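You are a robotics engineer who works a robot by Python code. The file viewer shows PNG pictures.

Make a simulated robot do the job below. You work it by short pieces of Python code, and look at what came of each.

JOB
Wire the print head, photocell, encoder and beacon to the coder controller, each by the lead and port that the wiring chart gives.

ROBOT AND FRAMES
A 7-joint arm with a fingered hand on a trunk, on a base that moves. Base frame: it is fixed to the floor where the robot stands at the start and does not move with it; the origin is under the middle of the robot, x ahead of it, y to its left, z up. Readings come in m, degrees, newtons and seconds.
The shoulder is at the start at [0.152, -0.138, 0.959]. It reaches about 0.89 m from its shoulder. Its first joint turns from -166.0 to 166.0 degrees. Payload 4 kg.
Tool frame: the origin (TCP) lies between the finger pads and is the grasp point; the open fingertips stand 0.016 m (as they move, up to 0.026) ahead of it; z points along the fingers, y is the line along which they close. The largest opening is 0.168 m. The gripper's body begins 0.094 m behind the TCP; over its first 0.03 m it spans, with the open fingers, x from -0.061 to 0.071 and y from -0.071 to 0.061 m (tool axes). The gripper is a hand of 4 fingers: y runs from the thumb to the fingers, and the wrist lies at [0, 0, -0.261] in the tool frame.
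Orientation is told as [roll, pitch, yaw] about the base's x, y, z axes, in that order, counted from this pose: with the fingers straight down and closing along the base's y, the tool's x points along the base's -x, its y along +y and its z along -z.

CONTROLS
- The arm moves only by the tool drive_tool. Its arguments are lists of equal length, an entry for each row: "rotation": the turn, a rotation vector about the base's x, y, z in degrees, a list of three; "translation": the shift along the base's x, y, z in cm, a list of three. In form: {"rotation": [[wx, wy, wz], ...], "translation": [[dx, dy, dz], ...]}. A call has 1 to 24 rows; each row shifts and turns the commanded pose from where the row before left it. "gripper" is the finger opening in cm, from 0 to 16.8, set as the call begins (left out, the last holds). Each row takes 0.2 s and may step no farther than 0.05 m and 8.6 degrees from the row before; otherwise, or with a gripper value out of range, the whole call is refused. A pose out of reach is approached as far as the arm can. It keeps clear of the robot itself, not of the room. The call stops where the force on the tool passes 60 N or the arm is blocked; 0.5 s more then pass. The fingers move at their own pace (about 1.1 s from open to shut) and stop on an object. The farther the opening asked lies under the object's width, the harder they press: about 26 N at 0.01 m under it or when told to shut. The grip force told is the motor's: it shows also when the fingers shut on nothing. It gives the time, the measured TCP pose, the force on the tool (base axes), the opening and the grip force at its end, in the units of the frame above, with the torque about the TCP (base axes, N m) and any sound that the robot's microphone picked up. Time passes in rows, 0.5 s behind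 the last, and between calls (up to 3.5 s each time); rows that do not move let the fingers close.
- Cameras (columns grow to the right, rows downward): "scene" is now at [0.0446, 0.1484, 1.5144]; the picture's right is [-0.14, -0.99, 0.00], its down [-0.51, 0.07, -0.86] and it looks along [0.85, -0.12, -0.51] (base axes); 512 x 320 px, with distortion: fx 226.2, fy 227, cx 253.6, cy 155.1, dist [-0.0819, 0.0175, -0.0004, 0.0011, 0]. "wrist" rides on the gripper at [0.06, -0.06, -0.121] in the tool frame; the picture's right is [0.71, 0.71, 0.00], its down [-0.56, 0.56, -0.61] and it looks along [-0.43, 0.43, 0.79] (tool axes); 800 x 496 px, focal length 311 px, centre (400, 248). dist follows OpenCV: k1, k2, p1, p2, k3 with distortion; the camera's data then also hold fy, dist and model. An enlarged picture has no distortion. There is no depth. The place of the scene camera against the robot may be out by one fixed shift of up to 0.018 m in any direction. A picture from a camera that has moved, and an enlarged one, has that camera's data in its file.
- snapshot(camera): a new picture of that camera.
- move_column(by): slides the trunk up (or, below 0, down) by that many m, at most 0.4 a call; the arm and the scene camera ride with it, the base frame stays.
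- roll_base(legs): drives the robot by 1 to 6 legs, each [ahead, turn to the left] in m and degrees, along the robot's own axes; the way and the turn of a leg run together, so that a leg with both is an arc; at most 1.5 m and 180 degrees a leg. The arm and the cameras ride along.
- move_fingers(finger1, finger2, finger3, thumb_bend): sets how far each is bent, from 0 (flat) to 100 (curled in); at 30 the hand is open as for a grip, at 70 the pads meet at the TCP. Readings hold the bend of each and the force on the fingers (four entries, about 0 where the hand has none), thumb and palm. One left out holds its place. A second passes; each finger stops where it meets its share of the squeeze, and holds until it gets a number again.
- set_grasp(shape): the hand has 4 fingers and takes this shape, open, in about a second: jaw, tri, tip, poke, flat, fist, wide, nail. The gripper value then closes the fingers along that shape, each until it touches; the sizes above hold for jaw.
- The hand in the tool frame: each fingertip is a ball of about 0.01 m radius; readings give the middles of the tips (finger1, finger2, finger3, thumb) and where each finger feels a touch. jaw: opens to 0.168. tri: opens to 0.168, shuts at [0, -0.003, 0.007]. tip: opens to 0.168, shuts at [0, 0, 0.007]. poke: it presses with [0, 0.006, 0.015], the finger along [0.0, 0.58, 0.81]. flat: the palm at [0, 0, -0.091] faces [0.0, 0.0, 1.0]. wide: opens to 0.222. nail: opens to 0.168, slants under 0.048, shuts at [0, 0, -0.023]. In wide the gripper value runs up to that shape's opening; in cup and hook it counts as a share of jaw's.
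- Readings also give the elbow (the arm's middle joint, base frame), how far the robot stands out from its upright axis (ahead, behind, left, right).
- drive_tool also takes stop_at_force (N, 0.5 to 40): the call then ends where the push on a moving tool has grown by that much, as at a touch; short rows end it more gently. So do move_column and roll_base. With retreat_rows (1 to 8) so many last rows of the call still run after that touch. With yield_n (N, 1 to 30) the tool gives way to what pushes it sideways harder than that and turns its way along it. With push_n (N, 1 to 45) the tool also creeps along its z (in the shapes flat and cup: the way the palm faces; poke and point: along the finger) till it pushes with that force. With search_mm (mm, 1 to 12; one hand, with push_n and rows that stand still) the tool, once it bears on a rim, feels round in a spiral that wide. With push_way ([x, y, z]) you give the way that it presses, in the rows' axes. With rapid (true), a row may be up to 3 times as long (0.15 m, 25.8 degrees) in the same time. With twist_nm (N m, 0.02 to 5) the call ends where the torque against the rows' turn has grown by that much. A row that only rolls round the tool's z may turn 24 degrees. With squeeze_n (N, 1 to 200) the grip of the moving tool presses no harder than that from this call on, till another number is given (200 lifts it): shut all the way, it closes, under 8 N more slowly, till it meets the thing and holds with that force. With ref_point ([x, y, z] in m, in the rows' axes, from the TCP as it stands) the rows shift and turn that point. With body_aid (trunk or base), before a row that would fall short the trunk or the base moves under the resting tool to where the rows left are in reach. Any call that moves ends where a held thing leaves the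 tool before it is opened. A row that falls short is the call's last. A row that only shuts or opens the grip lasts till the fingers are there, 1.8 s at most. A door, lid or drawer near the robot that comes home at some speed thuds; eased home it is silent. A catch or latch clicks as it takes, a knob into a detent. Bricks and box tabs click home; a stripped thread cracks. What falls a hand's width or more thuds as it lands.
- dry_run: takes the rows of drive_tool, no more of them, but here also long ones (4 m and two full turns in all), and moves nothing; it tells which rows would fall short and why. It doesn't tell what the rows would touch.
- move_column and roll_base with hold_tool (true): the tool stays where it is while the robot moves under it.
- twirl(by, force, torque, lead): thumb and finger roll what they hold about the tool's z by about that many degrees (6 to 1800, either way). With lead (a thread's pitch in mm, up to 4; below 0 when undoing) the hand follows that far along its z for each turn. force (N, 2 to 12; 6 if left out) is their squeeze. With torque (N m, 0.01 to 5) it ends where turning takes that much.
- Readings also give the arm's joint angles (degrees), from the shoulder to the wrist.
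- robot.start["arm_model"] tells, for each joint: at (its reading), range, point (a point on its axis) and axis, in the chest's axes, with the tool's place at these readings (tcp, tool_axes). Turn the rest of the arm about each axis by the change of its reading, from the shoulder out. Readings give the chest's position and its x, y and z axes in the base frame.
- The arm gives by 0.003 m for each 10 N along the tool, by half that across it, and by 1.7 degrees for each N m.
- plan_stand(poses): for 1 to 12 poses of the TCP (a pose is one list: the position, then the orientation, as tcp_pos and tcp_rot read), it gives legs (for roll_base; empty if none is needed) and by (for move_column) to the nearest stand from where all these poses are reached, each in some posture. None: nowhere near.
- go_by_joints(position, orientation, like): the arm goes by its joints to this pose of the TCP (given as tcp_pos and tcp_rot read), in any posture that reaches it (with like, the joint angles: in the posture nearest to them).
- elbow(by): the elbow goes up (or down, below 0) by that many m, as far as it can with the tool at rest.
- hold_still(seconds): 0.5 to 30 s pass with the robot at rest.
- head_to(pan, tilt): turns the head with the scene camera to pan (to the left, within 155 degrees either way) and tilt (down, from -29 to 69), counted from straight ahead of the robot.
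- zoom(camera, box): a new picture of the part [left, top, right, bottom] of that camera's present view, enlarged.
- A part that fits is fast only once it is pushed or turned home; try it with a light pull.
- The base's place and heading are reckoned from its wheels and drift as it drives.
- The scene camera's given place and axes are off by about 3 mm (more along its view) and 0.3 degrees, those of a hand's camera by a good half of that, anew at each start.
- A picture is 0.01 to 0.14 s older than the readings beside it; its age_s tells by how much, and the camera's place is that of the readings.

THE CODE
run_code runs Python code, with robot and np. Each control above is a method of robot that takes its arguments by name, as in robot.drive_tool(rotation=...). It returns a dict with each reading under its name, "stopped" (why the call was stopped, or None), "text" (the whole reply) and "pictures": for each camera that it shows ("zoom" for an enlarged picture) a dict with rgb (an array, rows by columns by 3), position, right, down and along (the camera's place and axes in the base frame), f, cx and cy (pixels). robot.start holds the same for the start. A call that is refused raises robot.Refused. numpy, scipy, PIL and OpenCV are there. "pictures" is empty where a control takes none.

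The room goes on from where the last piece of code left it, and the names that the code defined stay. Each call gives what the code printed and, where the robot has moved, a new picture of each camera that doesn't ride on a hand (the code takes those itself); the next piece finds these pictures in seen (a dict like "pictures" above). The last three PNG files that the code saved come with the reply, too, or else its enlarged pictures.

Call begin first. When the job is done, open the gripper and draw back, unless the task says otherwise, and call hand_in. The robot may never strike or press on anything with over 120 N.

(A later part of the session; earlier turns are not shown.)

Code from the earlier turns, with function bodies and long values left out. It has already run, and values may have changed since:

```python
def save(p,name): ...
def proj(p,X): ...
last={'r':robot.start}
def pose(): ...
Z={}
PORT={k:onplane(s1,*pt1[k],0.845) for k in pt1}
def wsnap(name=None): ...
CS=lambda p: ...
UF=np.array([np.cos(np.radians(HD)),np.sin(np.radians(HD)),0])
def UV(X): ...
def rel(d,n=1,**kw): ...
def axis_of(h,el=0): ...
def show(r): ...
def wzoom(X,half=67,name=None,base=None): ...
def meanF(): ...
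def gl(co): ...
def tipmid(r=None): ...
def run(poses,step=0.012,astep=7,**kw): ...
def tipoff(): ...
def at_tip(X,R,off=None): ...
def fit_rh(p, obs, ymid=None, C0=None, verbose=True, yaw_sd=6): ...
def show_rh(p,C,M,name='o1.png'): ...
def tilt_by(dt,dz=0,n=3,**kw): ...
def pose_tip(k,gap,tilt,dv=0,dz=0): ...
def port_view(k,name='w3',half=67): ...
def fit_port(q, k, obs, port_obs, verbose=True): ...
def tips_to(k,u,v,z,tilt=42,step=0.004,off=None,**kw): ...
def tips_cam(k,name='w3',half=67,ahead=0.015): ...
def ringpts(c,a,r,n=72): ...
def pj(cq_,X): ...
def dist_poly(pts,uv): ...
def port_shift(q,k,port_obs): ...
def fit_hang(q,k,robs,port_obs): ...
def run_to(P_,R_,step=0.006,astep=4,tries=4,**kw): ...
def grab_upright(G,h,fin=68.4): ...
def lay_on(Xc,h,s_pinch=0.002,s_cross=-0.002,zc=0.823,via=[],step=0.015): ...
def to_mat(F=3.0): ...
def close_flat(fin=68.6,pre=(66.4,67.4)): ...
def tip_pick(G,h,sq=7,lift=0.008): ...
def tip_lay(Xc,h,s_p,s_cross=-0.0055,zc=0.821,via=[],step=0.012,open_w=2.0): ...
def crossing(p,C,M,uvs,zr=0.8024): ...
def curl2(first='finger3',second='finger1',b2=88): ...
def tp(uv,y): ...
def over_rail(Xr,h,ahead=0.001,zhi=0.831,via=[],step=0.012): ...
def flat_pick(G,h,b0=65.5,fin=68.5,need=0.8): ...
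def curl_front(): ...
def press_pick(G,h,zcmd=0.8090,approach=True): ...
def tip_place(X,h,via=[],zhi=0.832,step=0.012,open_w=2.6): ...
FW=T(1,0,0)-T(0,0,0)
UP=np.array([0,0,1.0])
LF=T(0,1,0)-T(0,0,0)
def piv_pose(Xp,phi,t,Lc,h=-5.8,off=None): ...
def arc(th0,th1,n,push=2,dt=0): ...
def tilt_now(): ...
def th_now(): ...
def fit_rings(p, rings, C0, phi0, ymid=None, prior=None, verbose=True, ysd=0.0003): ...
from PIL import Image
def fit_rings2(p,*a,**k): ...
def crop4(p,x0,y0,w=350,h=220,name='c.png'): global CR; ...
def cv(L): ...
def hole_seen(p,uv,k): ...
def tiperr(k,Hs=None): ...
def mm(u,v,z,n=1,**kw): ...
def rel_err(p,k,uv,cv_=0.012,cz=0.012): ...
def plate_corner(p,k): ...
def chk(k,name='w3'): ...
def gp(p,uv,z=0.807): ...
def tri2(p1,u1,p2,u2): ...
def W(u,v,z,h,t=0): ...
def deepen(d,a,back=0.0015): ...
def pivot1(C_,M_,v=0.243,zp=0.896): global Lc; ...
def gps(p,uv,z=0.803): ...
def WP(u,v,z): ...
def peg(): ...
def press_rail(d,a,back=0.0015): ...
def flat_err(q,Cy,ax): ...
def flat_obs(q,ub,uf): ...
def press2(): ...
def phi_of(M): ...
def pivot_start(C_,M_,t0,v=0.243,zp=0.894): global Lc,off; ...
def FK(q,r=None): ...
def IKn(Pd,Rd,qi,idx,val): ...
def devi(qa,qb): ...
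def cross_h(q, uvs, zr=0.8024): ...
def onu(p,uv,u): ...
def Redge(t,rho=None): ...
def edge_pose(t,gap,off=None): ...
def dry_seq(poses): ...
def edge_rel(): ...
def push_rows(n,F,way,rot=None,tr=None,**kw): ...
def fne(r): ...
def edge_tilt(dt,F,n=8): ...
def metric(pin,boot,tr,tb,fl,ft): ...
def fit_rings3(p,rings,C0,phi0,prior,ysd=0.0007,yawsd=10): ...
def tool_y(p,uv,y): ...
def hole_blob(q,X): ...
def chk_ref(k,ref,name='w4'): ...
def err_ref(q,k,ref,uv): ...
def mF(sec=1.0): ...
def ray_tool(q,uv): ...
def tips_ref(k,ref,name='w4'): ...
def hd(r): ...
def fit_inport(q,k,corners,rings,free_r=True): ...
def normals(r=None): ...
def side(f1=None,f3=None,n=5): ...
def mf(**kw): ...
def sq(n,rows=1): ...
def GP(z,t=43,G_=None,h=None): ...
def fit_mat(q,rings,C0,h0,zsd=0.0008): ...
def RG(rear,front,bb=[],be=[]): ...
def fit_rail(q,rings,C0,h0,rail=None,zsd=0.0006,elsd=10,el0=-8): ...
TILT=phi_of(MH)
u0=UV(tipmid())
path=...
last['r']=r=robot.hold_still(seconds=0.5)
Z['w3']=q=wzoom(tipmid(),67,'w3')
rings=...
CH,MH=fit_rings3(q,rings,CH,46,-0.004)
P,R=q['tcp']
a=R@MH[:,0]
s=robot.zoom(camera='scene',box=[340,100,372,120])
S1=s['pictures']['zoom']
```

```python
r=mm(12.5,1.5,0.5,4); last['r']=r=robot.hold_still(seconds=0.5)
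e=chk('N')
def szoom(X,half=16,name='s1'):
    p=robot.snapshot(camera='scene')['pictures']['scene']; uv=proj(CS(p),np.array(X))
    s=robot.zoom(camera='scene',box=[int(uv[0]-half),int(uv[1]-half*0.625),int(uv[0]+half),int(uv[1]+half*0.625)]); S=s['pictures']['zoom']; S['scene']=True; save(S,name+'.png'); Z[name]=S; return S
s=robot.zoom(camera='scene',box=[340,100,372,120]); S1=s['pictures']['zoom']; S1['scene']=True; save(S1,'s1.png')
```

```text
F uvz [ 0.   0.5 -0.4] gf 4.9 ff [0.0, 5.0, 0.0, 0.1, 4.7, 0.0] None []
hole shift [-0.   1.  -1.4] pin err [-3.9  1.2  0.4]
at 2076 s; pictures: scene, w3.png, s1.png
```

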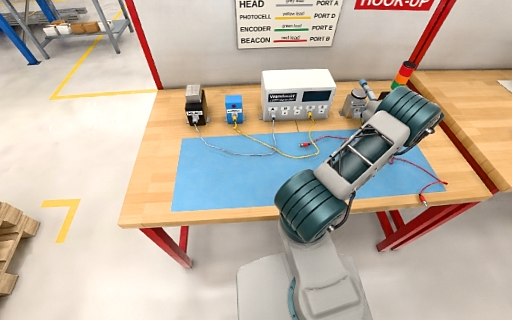

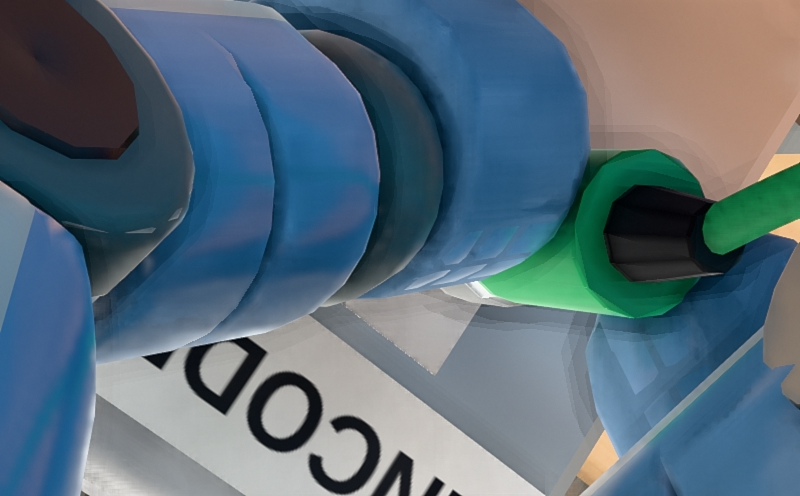

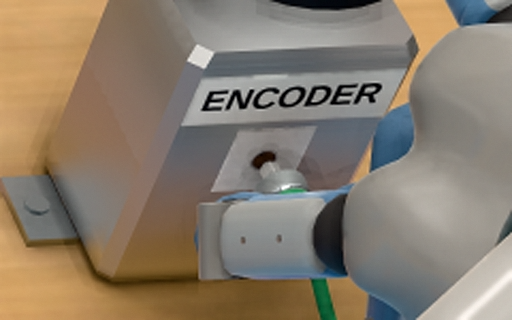

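```python
r=mm(1.5,-0.8,-0.3,2)
r=mm(8,0,0,12,stop_at_force=2.5); show(r)
e=chk('N')
s=robot.zoom(camera='scene',box=[340,100,372,120]); S1=s['pictures']['zoom']; S1['scene']=True; save(S1,'s1.png')
```

```text
F uvz [-0.4  0.3 -0.2] gf 5.2 ff [0.0, 5.1, 0.0, 0.0, 4.8, 0.0] None []
F uvz [-0.4  0.4  0.2] gf 1.5 ff [0.1, 1.7, 0.0, 0.1, 1.5, 0.0] stopped in row 8: the force on the tool changed by as much as was asked; the commanded pose now lies on the row's line, as far along as the tool got []
 b 69.0 68.0 tips [0.0107, 0.0072] [-0.0183, 0.0086] ff 1.7 1.5 touch [[0.001, 0.0048, 0.0092], [0.0006, -0.0099, 0.0089]] F [-0.4, 0.4, 0.2] z 0.8578
hole shift [-0.   0.6  0.7] pin err [ 1.4 -0.  -0.1]
at 2079 s; pictures: scene, w3.png, s1.png
```

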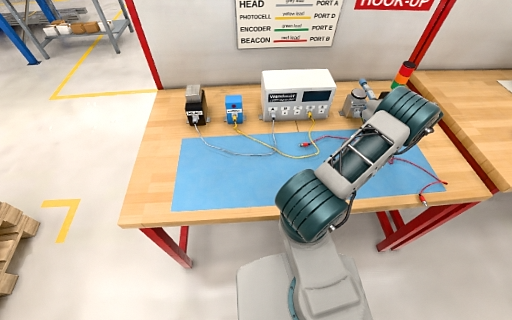

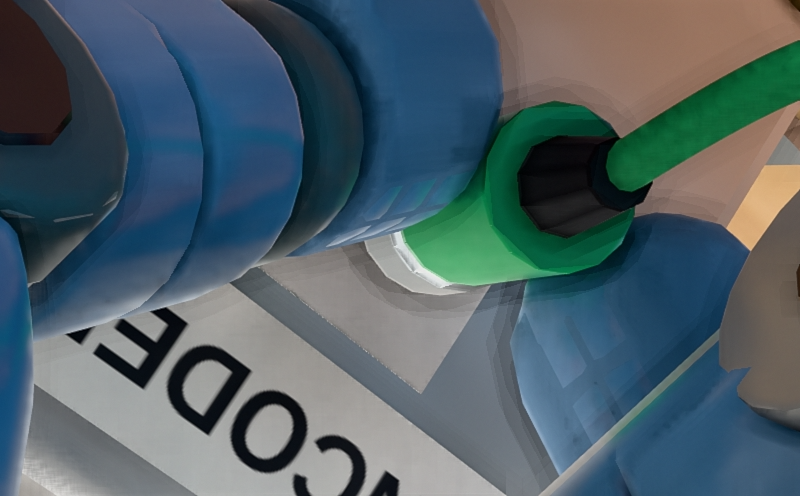

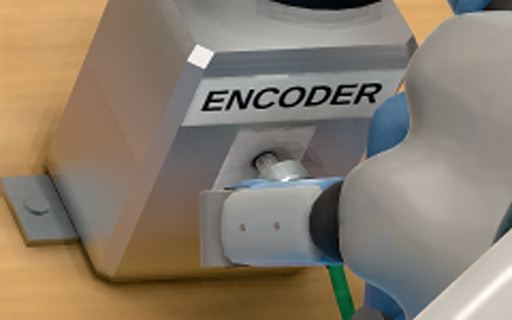

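```python
q=Z['w3']
rings=RG([(556,101),(524,108),(499,131),(485,166),(486,205),(501,241),(528,266),(562,275),(596,267),(622,244),(634,212),(586,106),(612,128)],[(402,233),(420,263),(447,284)],[(556,137),(531,149),(519,177),(525,210),(543,231),(566,237)],[(607,138),(590,152),(588,180),(603,205),(625,211),(647,198)])+[(0.017,0.0076,[(364,245),(385,275),(415,292)])]
CH2,MH2=fit_rings3(q,rings,CH,46,-0.004,yawsd=30)
CH,MH=CH2,MH2
e=rel_err(q,'N',(423,392)); P,R=q['tcp']; a=R@MH[:,0]; print('axis yaw %.1f pitch %.1f'%(np.degrees(np.arctan2(a@LF,a@FW)),np.degrees(np.arcsin(a[2]))))
```

```text
rms 0.8 [1.  0.8 0.2 0.6] C [ 0.0003 -0.0029  0.012 ] pitch 45.7 yaw 5.2 pinch s -2.8 off 3.1 pin [-0.0185 -0.0004  0.0313]
hole shift [-0.   0.8  0.4] pin err [0.9 0.2 0.1]
axis yaw 8.3 pitch 1.3
at 2079 s; pictures: none, as the robot has not moved
```

```python
r=mm(0.3,2.5,-0.5,3); show(r)
r=mf(finger2=72,thumb_bend=69); normals()
Z['w3']=q=wzoom(PORT['N']-0.015*UF,67,'w3')
s=robot.zoom(camera='scene',box=[340,100,372,120]); S1=s['pictures']['zoom']; S1['scene']=True; save(S1,'s1.png')
```

```text
F uvz [-0.1 -0.6 -0.7] gf 5.8 ff [0.1, 5.6, 0.0, 0.0, 5.9, 0.0] None []
 b 67.0 67.0 tips [0.0143, 0.0081] [-0.0118, 0.0046] ff 5.6 5.9 touch [[0.0006, 0.0085, 0.0079], [0.0012, -0.0063, 0.0074]] F [-0.2, -0.6, -0.7] z 0.857
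[100.0, 66.0, 0.0, 70.0] [-0.0004, 0.016, 0.0092] [0.0009, -0.0117, 0.0076] [0.0, 4.6, 0.1, 0.0, 6.0, 0.0] [None, [0.0024, 0.0077, 0.0089], None, [0.0005, -0.0043, 0.0098]] F [-1.7, -1.0, -0.6]
 f 1 contact from tip centre uvz [-1.7 -8.4 -1.9]
 f 3 contact from tip centre uvz [ 1.5  7.5 -1.2]
at 2081 s; pictures: scene, w3.png, s1.png
```

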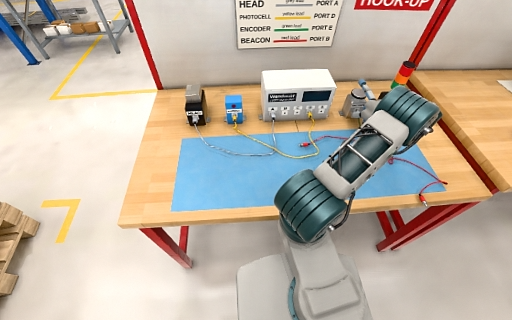

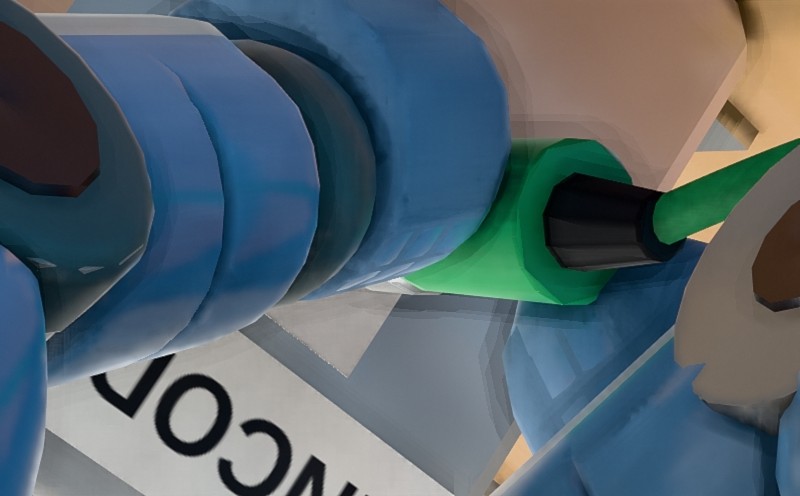

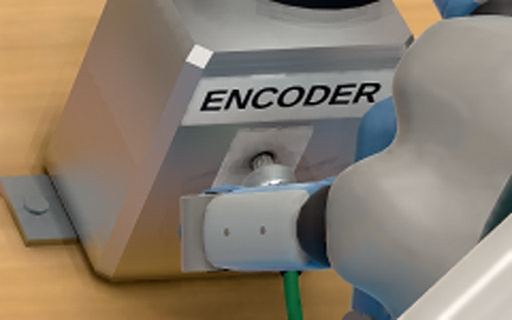

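```python
q=Z['w3']
rings=RG([(594,139),(562,141),(535,162),(519,198),(517,240),(531,279),(560,304),(593,304),(620,160),(633,185)],[(405,279),(420,290)],[(575,174),(553,188),(543,222),(547,250),(562,267)],[(645,192),(635,208),(636,238),(650,259),(672,261),(686,243)])
CH,MH=fit_rings3(q,rings,CH,46,-0.004,yawsd=30)
e=rel_err(q,'N',(348,376)); P,R=q['tcp']; a=R@MH[:,0]; print('axis yaw %.1f pitch %.1f'%(np.degrees(np.arctan2(a@LF,a@FW)),np.degrees(np.arcsin(a[2]))))
def pinch_err(k,name='w3',uv=None):
    if uv is None:
        Z[name]=q=wzoom(PORT[k]-0.015*UF,67,name)
        try: uv=plate_corner(q,k)
        except Exception as ex: print('no corner',ex); return None
    else: q=Z[name]
    Hs=hole_seen(q,uv,k)-LF*0.012-UP*0.012; P,R=q['tcp']
    tc=[t for t in (last['r'].get('touch') or []) if t and abs(t[0])<0.012]
    m=np.mean(tc,0) if len(tc)==2 else tipoff()
    e=(UV(P+R@m)-UV(Hs))*1e3; e2=(UV(P+R@tipoff())-UV(Hs))*1e3
    print('corner',np.round(uv),'touch',e.round(1),'tips',e2.round(1)); return e
pinch_err('N',uv=(348,376))
```

```text
rms 1.0 [ 0.8  1.  -0.3  0.1] C [0.0001 0.0022 0.0138] pitch 43.0 yaw -8.2 pinch s -3.8 off 3.8 pin [-0.0195 -0.0017  0.032 ]
hole shift [-0.  -0.1 -0.6] pin err [ 1.5  2.2 -0.5]
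axis yaw -5.2 pitch 3.8
corner [348 376] touch [-29.5   4.   -0.3] tips [-29.4   4.4   1.3]
at 2081 s; pictures: none, as the robot has not moved
```

```python
r=mm(0,-2.3,0.8,2); show(r); pinch_err('N')
r=mm(4,0,0,8,stop_at_force=6); show(r); normals(); pinch_err('N')
s=robot.zoom(camera='scene',box=[340,100,372,120]); S1=s['pictures']['zoom']; S1['scene']=True; save(S1,'s1.png')
```

```text
F uvz [-2.8  0.  -0.7] gf 5.6 ff [0.0, 5.0, 0.0, 0.1, 5.0, 0.1] None []
 b 66.0 70.0 tips [0.016, 0.0092] [-0.0117, 0.0076] ff 5.0 5.0 touch [[0.0008, 0.0089, 0.0094], [0.0001, -0.005, 0.0099]] F [-2.8, 0.3, -0.7] z 0.8565
corner [347. 374.] touch [-26.9   3.3  -0.3] tips [-27.7   3.5   0.7]
F uvz [-3.7  0.5  1. ] gf 5.0 ff [0.0, 4.9, 0.1, 0.0, 5.1, 0.0] None []
 b 66.0 70.0 tips [0.016, 0.0092] [-0.0117, 0.0067] ff 4.9 5.1 touch [[0.0029, 0.0093, 0.009], [0.0014, -0.0042, 0.0093]] F [-3.6, 0.9, 1.0] z 0.8595
 f 1 contact from tip centre uvz [-2.  -6.8 -2.3]
 f 3 contact from tip centre uvz [-0.2  7.5 -3.6]
corner [331. 393.] touch [-26.7   1.5   0.6] tips [-25.6   1.2   3.5]
at 2086 s; pictures: scene, w3.png, s1.png
```

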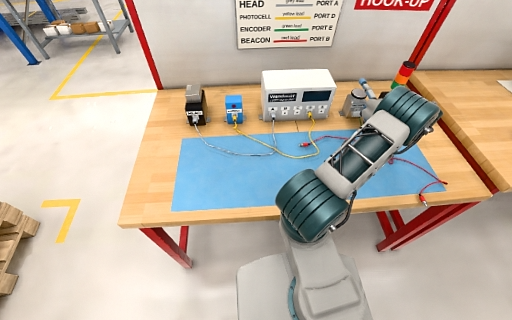

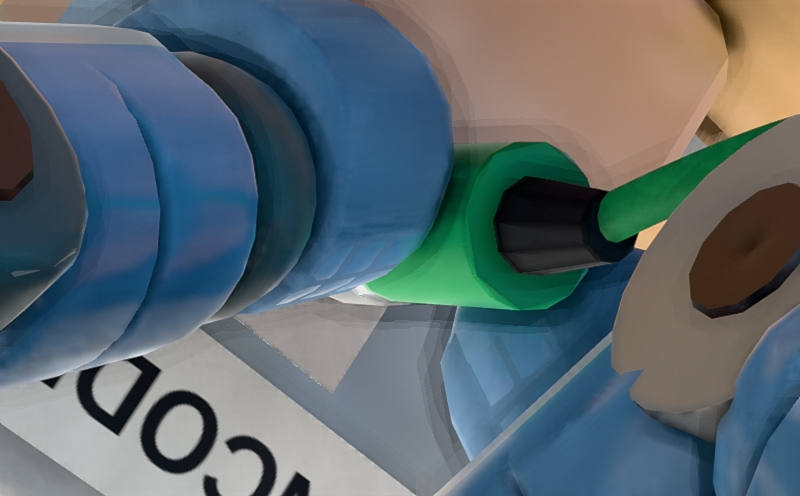

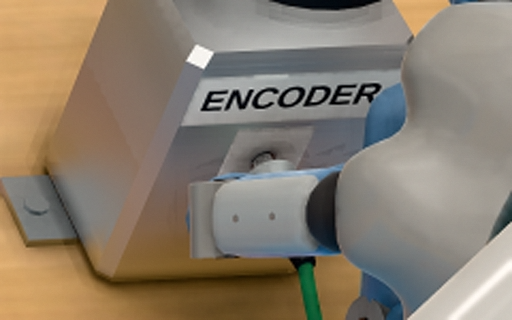

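```python
r=mm(-3,0,-1,2); show(r)
r=mm(-12,0,-1,3); show(r)
off=tipoff()
r=run([W(-0.075,-0.265,0.835,-2,45),W(-0.13,-0.285,0.83,1,44),W(-0.182,-0.300,0.828,4,43)],step=0.012,astep=4); show(r); normals()
last['r']=r=robot.hold_still(seconds=0.5)
wsnap('w1'); Z['w3']=q=wzoom(tipmid()-UP*0.008,67,'w3')
```

```text
F uvz [-0.2  0.3  0. ] gf 5.2 ff [0.1, 4.6, 0.0, 0.0, 4.9, 0.1] None []
 b 66.0 70.0 tips [0.016, 0.0092] [-0.0117, 0.0067] ff 4.6 4.9 touch [[0.002, 0.0098, 0.0089], [0.001, -0.0043, 0.009]] F [-0.2, 0.3, 0.0] z 0.858
F uvz [ 0.3  0.4 -0.1] gf 4.8 ff [0.1, 4.6, 0.0, 0.1, 4.6, 0.0] None []
 b 66.0 70.0 tips [0.016, 0.0092] [-0.0117, 0.0067] ff 4.6 4.6 touch [[0.0019, 0.0093, 0.0095], [0.0009, -0.0038, 0.0091]] F [0.3, 0.4, -0.1] z 0.8575
 b 66.0 70.0 tips [0.016, 0.0092] [-0.0117, 0.0067] ff 4.5 4.6 touch [[0.0021, 0.0089, 0.0097], [0.0009, -0.0045, 0.0089]] F [0.0, -0.1, 0.2] z 0.8318
 f 1 contact from tip centre uvz [-0.3 -7.2 -2.1]
 f 3 contact from tip centre uvz [-1.2  7.1 -3. ]
at 2092 s; pictures: scene, w1.png, w3.png
```

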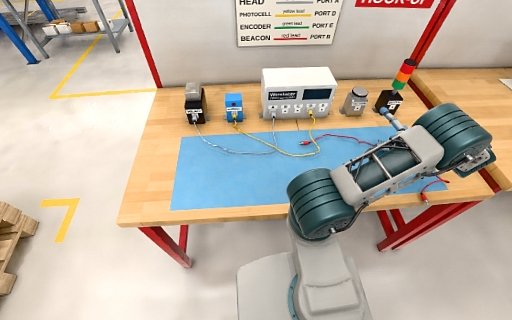

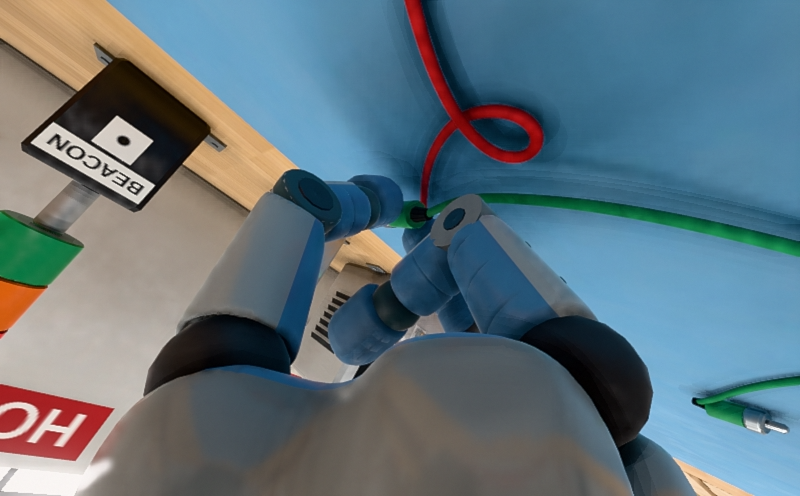

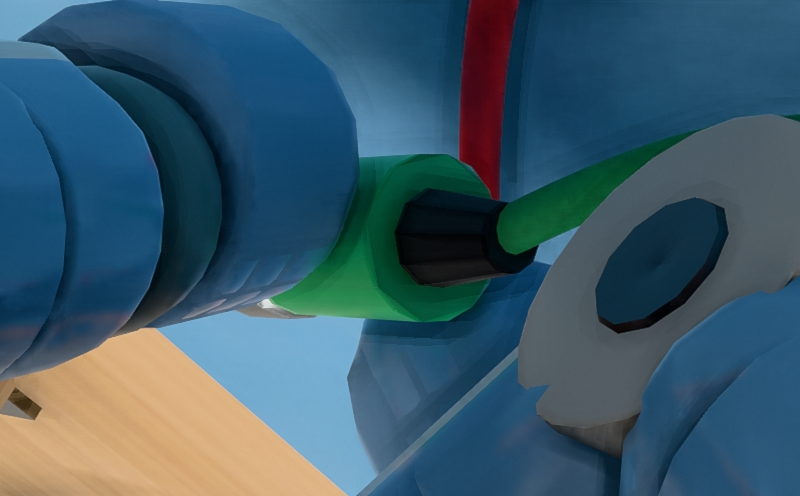

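```python
rings=RG([(450,153),(417,157),(389,180),(372,217),(369,258),(383,296),(411,319),(444,321),(474,305),(476,173),(492,200)],[(270,300),(288,311),(313,316)],[(428,188),(405,203),(395,237),(400,266),(417,284)],[(497,204),(484,222),(485,252),(500,272),(521,273),(536,256)])
CH,MH=fit_rings3(q,rings,CH,43,-0.002,yawsd=30)
s_,n_,a_=crossing(q,CH,MH,[(487,60),(479,160)]); print(a_, np.degrees(np.arctan2(a_[1],a_[0])), UV(gp(q,(487,60),0.8024)),UV(gp(q,(479,160),0.8024)))
```

```text
rms 1.2 [ 1.2  1.4 -0.1 -0.1] C [0.0015 0.0029 0.0134] pitch 44.4 yaw -4.1 pinch s -2.1 off 5.5 pin [-0.0177  0.001   0.0322]
crossing at s=-3.2 mm, angle 43
[ 9.99461173e-01 -2.26088758e-06 -3.28232281e-02] -0.00012960915302823438 [-0.18595779 -0.30211092  0.8024    ] [-0.17371345 -0.2882991   0.8024    ]
at 2092 s; pictures: none, as the robot has not moved
```

```python
ag=axis_of(0); lat=np.cross(UP,ag)
r=rel(ag*0.0018-UP*0.006,3)
r=rel([0,0,-0.007],12,stop_at_force=1.0); show(r); print(tipmid())
r=mf(finger2=64.5,thumb_bend=65.5)
last['r']=r=robot.hold_still(seconds=1.0)
Z['w3']=q=wzoom(tipmid()-UP*0.004,67,'w3')
```

```text
t 2092.6 pos [0.6976, -0.4444, 0.8254] rot [0.1, -42.4, 3.9] F [-0.3, -0.3, 0.1] M [0.0, 0.01, 0.0] w 0.05 gf 4.6 stop None
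t 2095.0 pos [0.6992, -0.4435, 0.8208] rot [0.1, -42.4, 4.0] F [-0.4, -0.4, 1.2] M [0.0, -0.07, -0.03] w 0.05 gf 4.8 stop stopped in row 10: the force on the tool changed by as much as was asked; the commanded pose now lies on the row's line, as far along as the tool got
 b 66.0 70.0 tips [0.016, 0.0092] [-0.0117, 0.0067] ff 4.7 4.9 touch [[0.0017, 0.0096, 0.009], [0.0012, -0.0037, 0.0094]] F [-0.4, -0.4, 1.2] z 0.8208
[ 0.70494666 -0.440929    0.81543779]
[100.0, 63.0, 0.0, 65.0] [0.0002, 0.0233, 0.0088] [0.0, -0.0199, 0.0072] [0.0, 0.0, 0.0, 0.0, 0.0, 0.0] None F [-0.3, -0.1, 0.0]
at 2098 s; pictures: scene, w3.png
```

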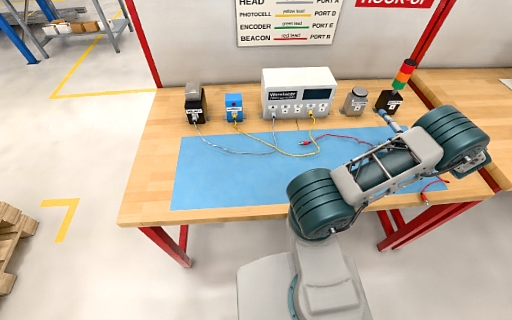

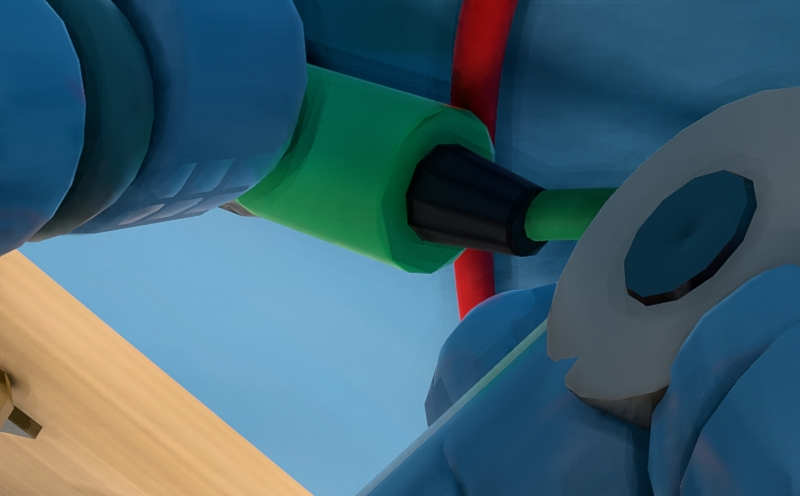

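```python
rings=RG([(450,105),(418,117),(393,146),(379,186),(379,228),(393,260),(412,272),(436,271),(455,259),(474,112),(490,130),(495,155)],[(240,203),(255,216)],[(440,145),(418,163),(406,195),(408,224),(421,240),(460,146)],[(540,190),(520,201),(511,228),(514,252),(532,256),(546,243)])
X0=tipmid()+ag*0.005-UP*0.005
Cb,hb,eb=fit_rail(q,rings,X0,-15,rail=[(477,85),(474,280)],zsd=0.003)
```

```text
rms 1.9 [ 0.705  -0.4475  0.8098] head -19.0 el -6.0
tips s -2.3 lat 5.0 up 4.8
rail crosses at s -8.9 angle 63, axis z there 0.8108
at 2098 s; pictures: none, as the robot has not moved
```

```python
ab=axis_of(hb); P,R=q['tcp']; tm=P+R@np.array([0,0,0.007])
Gt=Cb-ab*0.0045; d=Gt-tm; d[2]=0; print(d)
r=rel(d,2)
r=rel([0,0,-0.006],10,stop_at_force=1.3); print(r['finger forces'],r.get('touch'),tipmid())
r=rel(UP*0.0007,1,squeeze_n=8); print(r['finger forces'])
Z['w4']=wzoom(tipmid()-UP*0.002,67,'w4')
r=mf(finger2=72,thumb_bend=68); normals()
Z['w3']=q=wzoom(tipmid()-UP*0.002,67,'w3')
```

```text
[-0.00393973 -0.00289834  0.        ]
t 2098.8 pos [0.6944, -0.4482, 0.8223] rot [0.0, -42.4, 4.0] F [0.4, 0.3, -0.1] M [0.0, 0.03, 0.0] w 0.0517 gf 0.0 stop None
t 2100.9 pos [0.6956, -0.4458, 0.8169] rot [0.1, -42.4, 4.0] F [0.6, -1.5, 0.6] M [-0.03, -0.02, -0.01] w 0.0514 gf 0.4 stop stopped in row 8: the force on the tool changed by as much as was asked; the commanded pose now lies on the row's line, as far along as the tool got
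[0.1, 0.2, 0.0, 0.1, 0.4, 0.0] [None, None, None, [0.0062, -0.0202, 0.018]] [ 0.70054943 -0.44448872  0.81154102]
t 2101.4 pos [0.6965, -0.4469, 0.8184] rot [0.1, -42.4, 4.0] F [-0.6, 0.5, -0.3] M [0.01, 0.0, 0.01] w 0.0515 gf 0.0 stop None
[0.0, 0.0, 0.0, 0.0, 0.0, 0.1]
[100.0, 66.0, 0.0, 68.0] [0.0003, 0.0176, 0.0072] [0.0003, -0.0132, 0.0059] [0.0, 0.3, 0.0, 0.1, 0.2, 0.0] [None, [0.0012, 0.01, 0.0064], None, None] F [0.5, 0.7, 0.2]
 f 1 contact from tip centre uvz [ 0.1 -7.7 -0. ]
at 2103 s; pictures: scene, w4.png, w3.png
```

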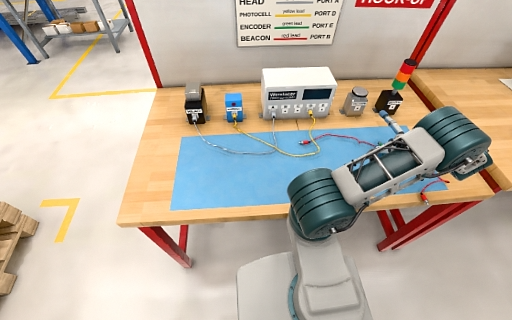

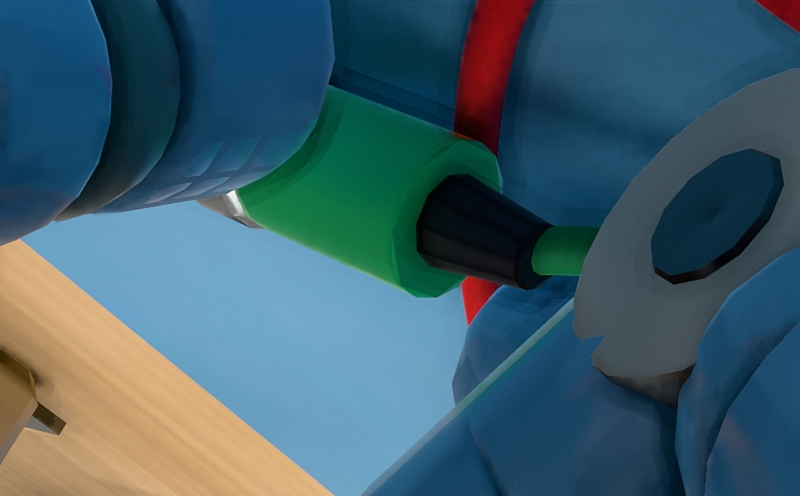

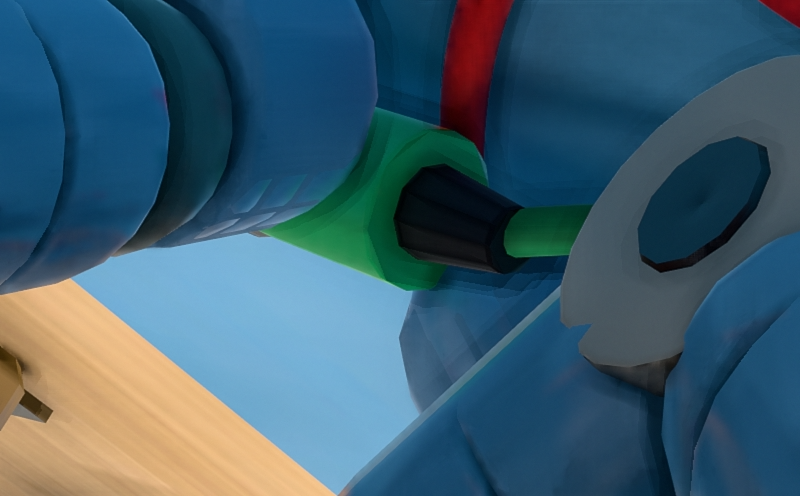

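```python
r=mf(finger2=72); normals()
r=rel(UP*0.0015,2); show(r); normals()
Z['w3']=q=wzoom(tipmid()-UP*0.002,67,'w3')
```

```text
[100.0, 67.0, 0.0, 69.0] [0.0006, 0.0144, 0.0074] [0.0003, -0.0132, 0.0059] [0.0, 1.5, 0.0, 0.0, 1.6, 0.1] [None, [0.0009, 0.0084, 0.0074], None, [0.0001, -0.0068, 0.0094]] F [-0.2, -0.2, 0.3]
 f 1 contact from tip centre uvz [ 0.8 -6.  -0.2]
 f 3 contact from tip centre uvz [ 1.4  6.7 -2.4]
t 2105.1 pos [0.6947, -0.4485, 0.8197] rot [0.1, -42.4, 4.0] F [-0.8, 0.1, -0.6] M [-0.01, -0.01, -0.02] w 0.0503 gf 1.8 stop None
 b 67.0 69.0 tips [0.0144, 0.0074] [-0.013, 0.007] ff 1.5 1.3 touch [[0.0026, 0.008, 0.0077], [0.0006, -0.0057, 0.0098]] F [-0.8, 0.1, -0.6] z 0.8197
 f 1 contact from tip centre uvz [-0.2 -6.5 -1.6]
 f 3 contact from tip centre uvz [-0.3  7.4 -2.9]
at 2105 s; pictures: scene, w3.png
```

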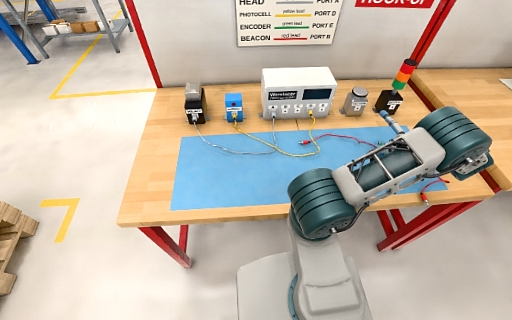

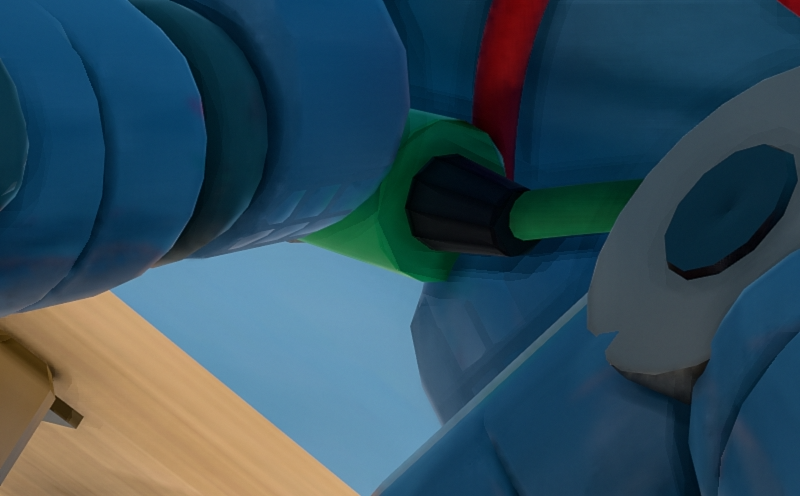

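```python
r=rel(-UP*0.0025,4); show(r); normals(); print(tipmid())
r=rel(-UP*0.002,6,stop_at_force=3.5); show(r); normals(); print(tipmid())
Z['w3']=q=wzoom(tipmid()-UP*0.002,67,'w3')
```

```text
t 2106.8 pos [0.6961, -0.446, 0.8174] rot [0.2, -42.4, 3.8] F [0.1, -0.2, 0.9] M [-0.01, 0.0, 0.01] w 0.0499 gf 2.5 stop stopped in row 4: the held thing left the tool; the commanded pose is now the measured one
 b 67.0 68.0 tips [0.0139, 0.0084] [-0.0138, 0.0074] ff 2.7 1.7 touch [[0.0029, 0.0098, 0.0111], [-0.0008, -0.0069, 0.0086]] F [0.1, -0.2, 0.9] z 0.8174
 f 1 contact from tip centre uvz [-0.2 -4.2 -4.5]
 f 3 contact from tip centre uvz [ 0.5  7.1 -0.1]
[ 0.70155735 -0.44555978  0.81170123]
t 2108.5 pos [0.6959, -0.4461, 0.8175] rot [0.2, -42.4, 3.8] F [0.2, -0.3, 1.3] M [0.01, -0.01, -0.02] w 0.0498 gf 2.9 stop stopped in row 6: the held thing left the tool; the commanded pose is now the measured one
 b 67.0 68.0 tips [0.0147, 0.0074] [-0.0124, 0.0066] ff 3.3 2.0 touch [[0.0038, 0.0114, 0.011], [0.0001, -0.006, 0.0086]] F [0.2, -0.3, 1.3] z 0.8175
 f 1 contact from tip centre uvz [ 0.5 -3.2 -4.9]
 f 3 contact from tip centre uvz [ 0.8  6.6 -1. ]
[ 0.70005024 -0.44464733  0.81189551]
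at 2109 s; pictures: scene, w3.png
```

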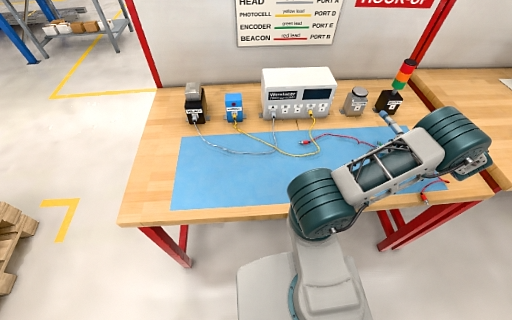

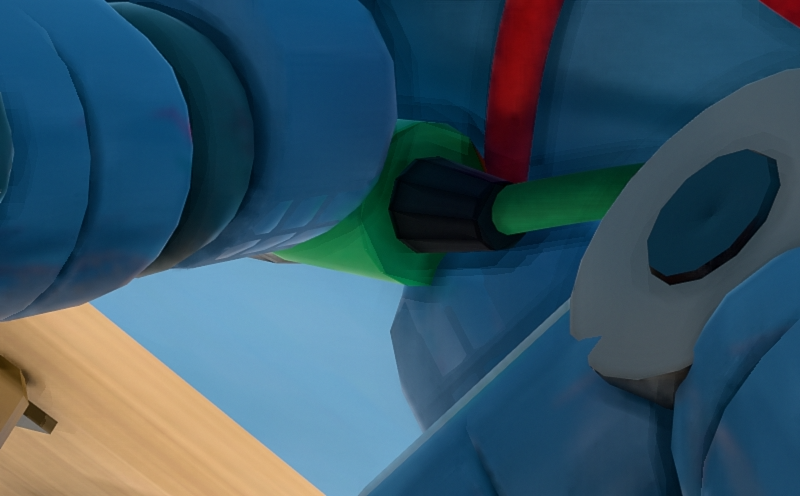

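```python
r=rel(UP*0.002,3); show(r); normals()
r=mf(finger2=72); normals()
r=rel(UP*0.004,3); show(r); normals()
last['r']=r=robot.hold_still(seconds=0.5); normals()
Z['w3']=q=wzoom(tipmid(),67,'w3'); 
def brighten(q,x0=220,y0=70,w=360,h=260,g=0.6):
    global CR; CR=(x0,y0); a=(q['rgb'][y0:y0+h,x0:x0+w]/255.)**g*255
    Image.fromarray(a.astype(np.uint8)).resize((w*4,h*4),Image.LANCZOS).save('c.png')
brighten(q)
```

```text
t 2109.3 pos [0.696, -0.4458, 0.8175] rot [0.1, -42.4, 4.0] F [0.7, 0.9, 0.6] M [0.02, 0.0, 0.01] w 0.0502 gf 2.3 stop stopped in row 2: the held thing left the tool; the commanded pose is now the measured one
 b 67.0 68.0 tips [0.0147, 0.0074] [-0.0143, 0.0064] ff 2.1 1.5 touch [[0.0033, 0.0092, 0.0121], [0.0002, -0.0071, 0.0088]] F [0.7, 0.9, 0.6] z 0.8175
 f 1 contact from tip centre uvz [ 2.  -5.2 -5.4]
 f 3 contact from tip centre uvz [-0.4  7.2 -2.4]
[100.0, 69.0, 0.0, 67.0] [0.0006, 0.0118, 0.0072] [0.0004, -0.016, 0.0071] [0.0, 1.2, 0.0, 0.0, 1.2, 0.0] [None, [0.0025, 0.0058, 0.0072], None, [-0.0002, -0.0097, 0.0077]] F [0.5, -0.2, 0.1]
 f 1 contact from tip centre uvz [-0.4 -6.1 -1.3]
 f 3 contact from tip centre uvz [-0.2  6.4 -0. ]
t 2111.3 pos [0.6953, -0.4457, 0.821] rot [0.1, -42.4, 4.0] F [0.0, 0.2, -0.6] M [0.01, -0.01, -0.01] w 0.0504 gf 1.2 stop None
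 b 69.0 67.0 tips [0.0118, 0.0072] [-0.016, 0.0071] ff 1.3 1.1 touch [[0.0016, 0.0047, 0.0065], [-0.0004, -0.0094, 0.0076]] F [0.0, 0.2, -0.6] z 0.821
 f 1 contact from tip centre uvz [ 0.  -7.2 -0.2]
 f 3 contact from tip centre uvz [-0.2  6.7  0.2]
 f 1 contact from tip centre uvz [-0.2 -6.  -0.9]
 f 3 contact from tip centre uvz [-1.   6.9 -0.1]
at 2112 s; pictures: scene, w3.png, c.png
```

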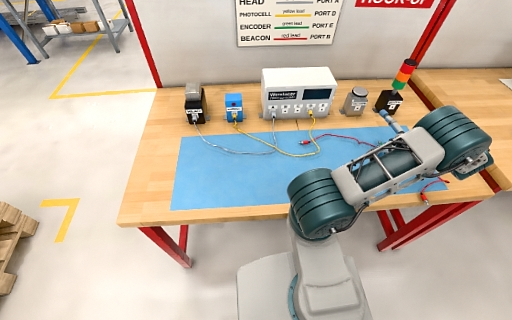

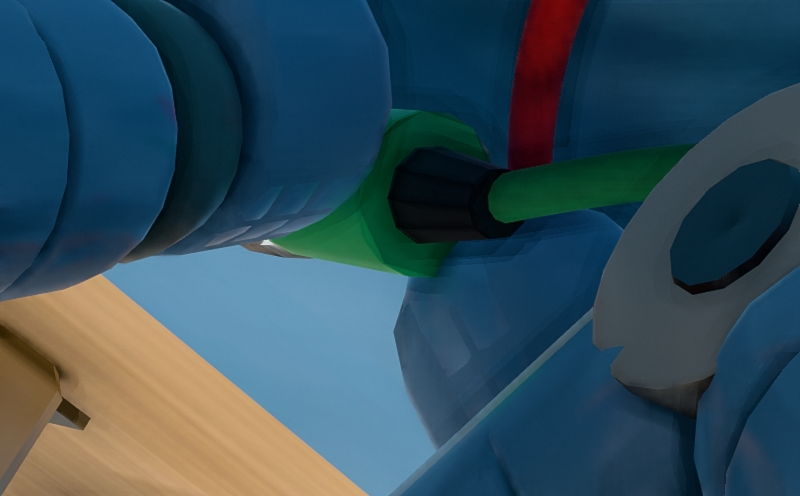

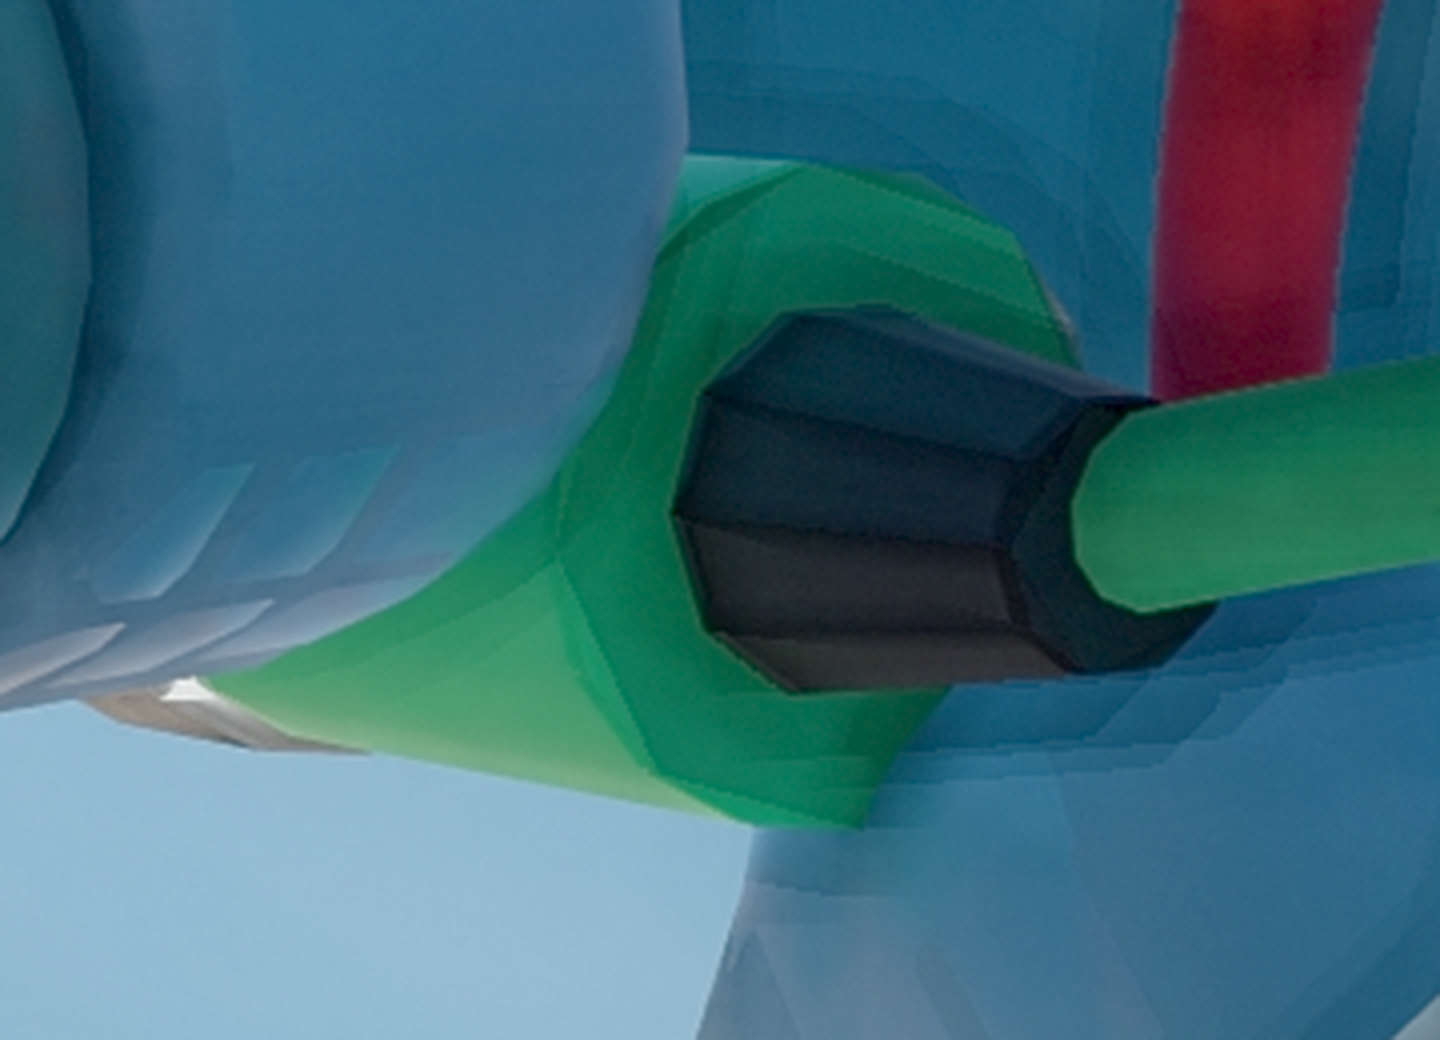

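```python
rings=RG(cv([(800,162),(920,175),(1015,235),(1072,335),(680,225),(560,470),(555,560),(585,680),(655,775),(752,826),(862,828)]),cv([(200,678),(280,728)]),cv([(890,305),(790,315),(705,392),(672,515),(707,632),(795,695)]),cv([(1080,402),(1020,455),(1000,550),(1020,630),(1075,675),(1160,668),(1215,612)]))+[(0.017,0.0076,cv([(80,700),(130,725),(245,748)]))]
CH,MH=fit_rings3(q,rings,CH,48,-0.007,yawsd=30)
sq(20); r=mf(finger2=72,thumb_bend=69); normals()
r=mf(finger2=72,thumb_bend=69); normals()
Z['w3']=q=wzoom(tipmid(),67,'w3')
```

```text
rms 0.8 [ 0.9  0.6 -0.2 -0.2] C [-0.0026 -0.0023  0.0143] pitch 48.5 yaw -6.1 pinch s -7.4 off 2.5 pin [-0.0204 -0.0051  0.0344]
[100.0, 69.0, 0.0, 69.0] [0.0002, 0.0115, 0.0066] [0.0004, -0.0144, 0.0072] [0.0, 6.4, 0.1, 0.0, 6.6, 0.0] [None, [0.001, 0.0063, 0.0073], None, [0.0008, -0.0076, 0.0072]] F [-0.4, 0.2, -1.0]
 f 1 contact from tip centre uvz [ 0.8 -5.1 -1.1]
 f 3 contact from tip centre uvz [-1.4  6.7 -0.3]
[100.0, 67.0, 0.0, 70.0] [0.0004, 0.0139, 0.0079] [0.0001, -0.0115, 0.0075] [0.1, 9.5, 0.0, 0.0, 9.4, 0.0] [None, [0.001, 0.0074, 0.0077], None, [0.0009, -0.0051, 0.0079]] F [0.7, -0.2, 0.0]
 f 1 contact from tip centre uvz [ 0.5 -6.5 -0.3]
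 f 3 contact from tip centre uvz [-1.4  6.3 -0.8]
at 2114 s; pictures: scene, w3.png
```

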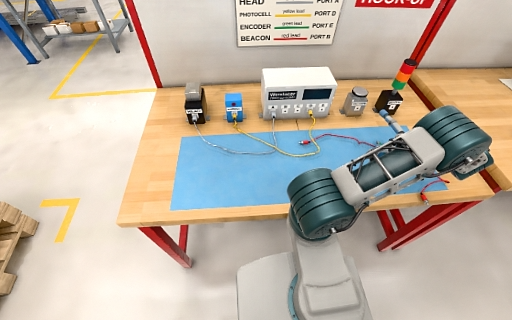

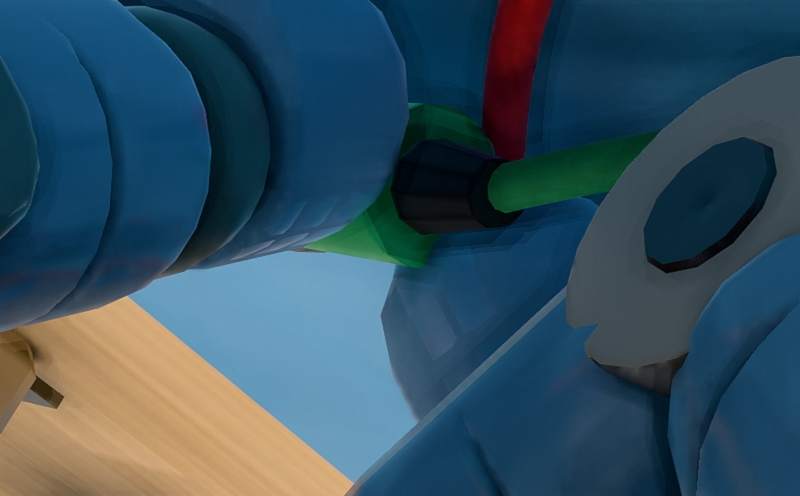

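```python
sq(36); r=mf(finger2=73,thumb_bend=69.5); normals()
r=mf(finger2=73,thumb_bend=69.5); normals()
Z['w4']=wzoom(tipmid(),67,'w4')
r=robot.hold_still(seconds=3); last['r']=r; show(r); normals()
Z['w3']=q=wzoom(tipmid(),67,'w3'); brighten(q)
```

```text
[100.0, 71.0, 0.0, 73.0] [-0.0006, 0.0074, 0.0058] [0.0005, -0.0065, 0.0054] [0.0, 8.6, 0.1, 0.1, 9.4, 0.0] [None, [0.0042, 0.0058, 0.0121], None, [0.0044, -0.004, 0.0113]] F [0.5, -0.1, 4.6]
 f 1 contact from tip centre uvz [ 1.  -1.5 -7.9]
 f 3 contact from tip centre uvz [ 0.7  2.6 -7. ]
[100.0, 69.0, 0.0, 74.0] [-0.0005, 0.0122, 0.0071] [0.0003, -0.0051, 0.0046] [0.0, 4.3, 0.0, 0.1, 4.7, 0.0] [None, [0.0032, 0.0073, 0.0103], None, [0.0051, -0.0022, 0.0127]] F [0.2, -1.8, 4.9]
 f 1 contact from tip centre uvz [ 0.3 -4.9 -4.8]
 f 3 contact from tip centre uvz [ 1.4  3.2 -9.2]
 b 73.0 68.0 tips [0.0032, 0.0014] [-0.0137, 0.0066] ff 5.5 4.8 touch [[0.0045, 0.0019, 0.0126], [0.0029, -0.0085, 0.0113]] F [0.4, 1.5, 2.8] z 0.8226
 f 1 contact from tip centre uvz [  4.5  -0.5 -11.2]
 f 3 contact from tip centre uvz [ 0.4  5.3 -5.2]
at 2122 s; pictures: scene, w4.png, w3.png, c.png
```

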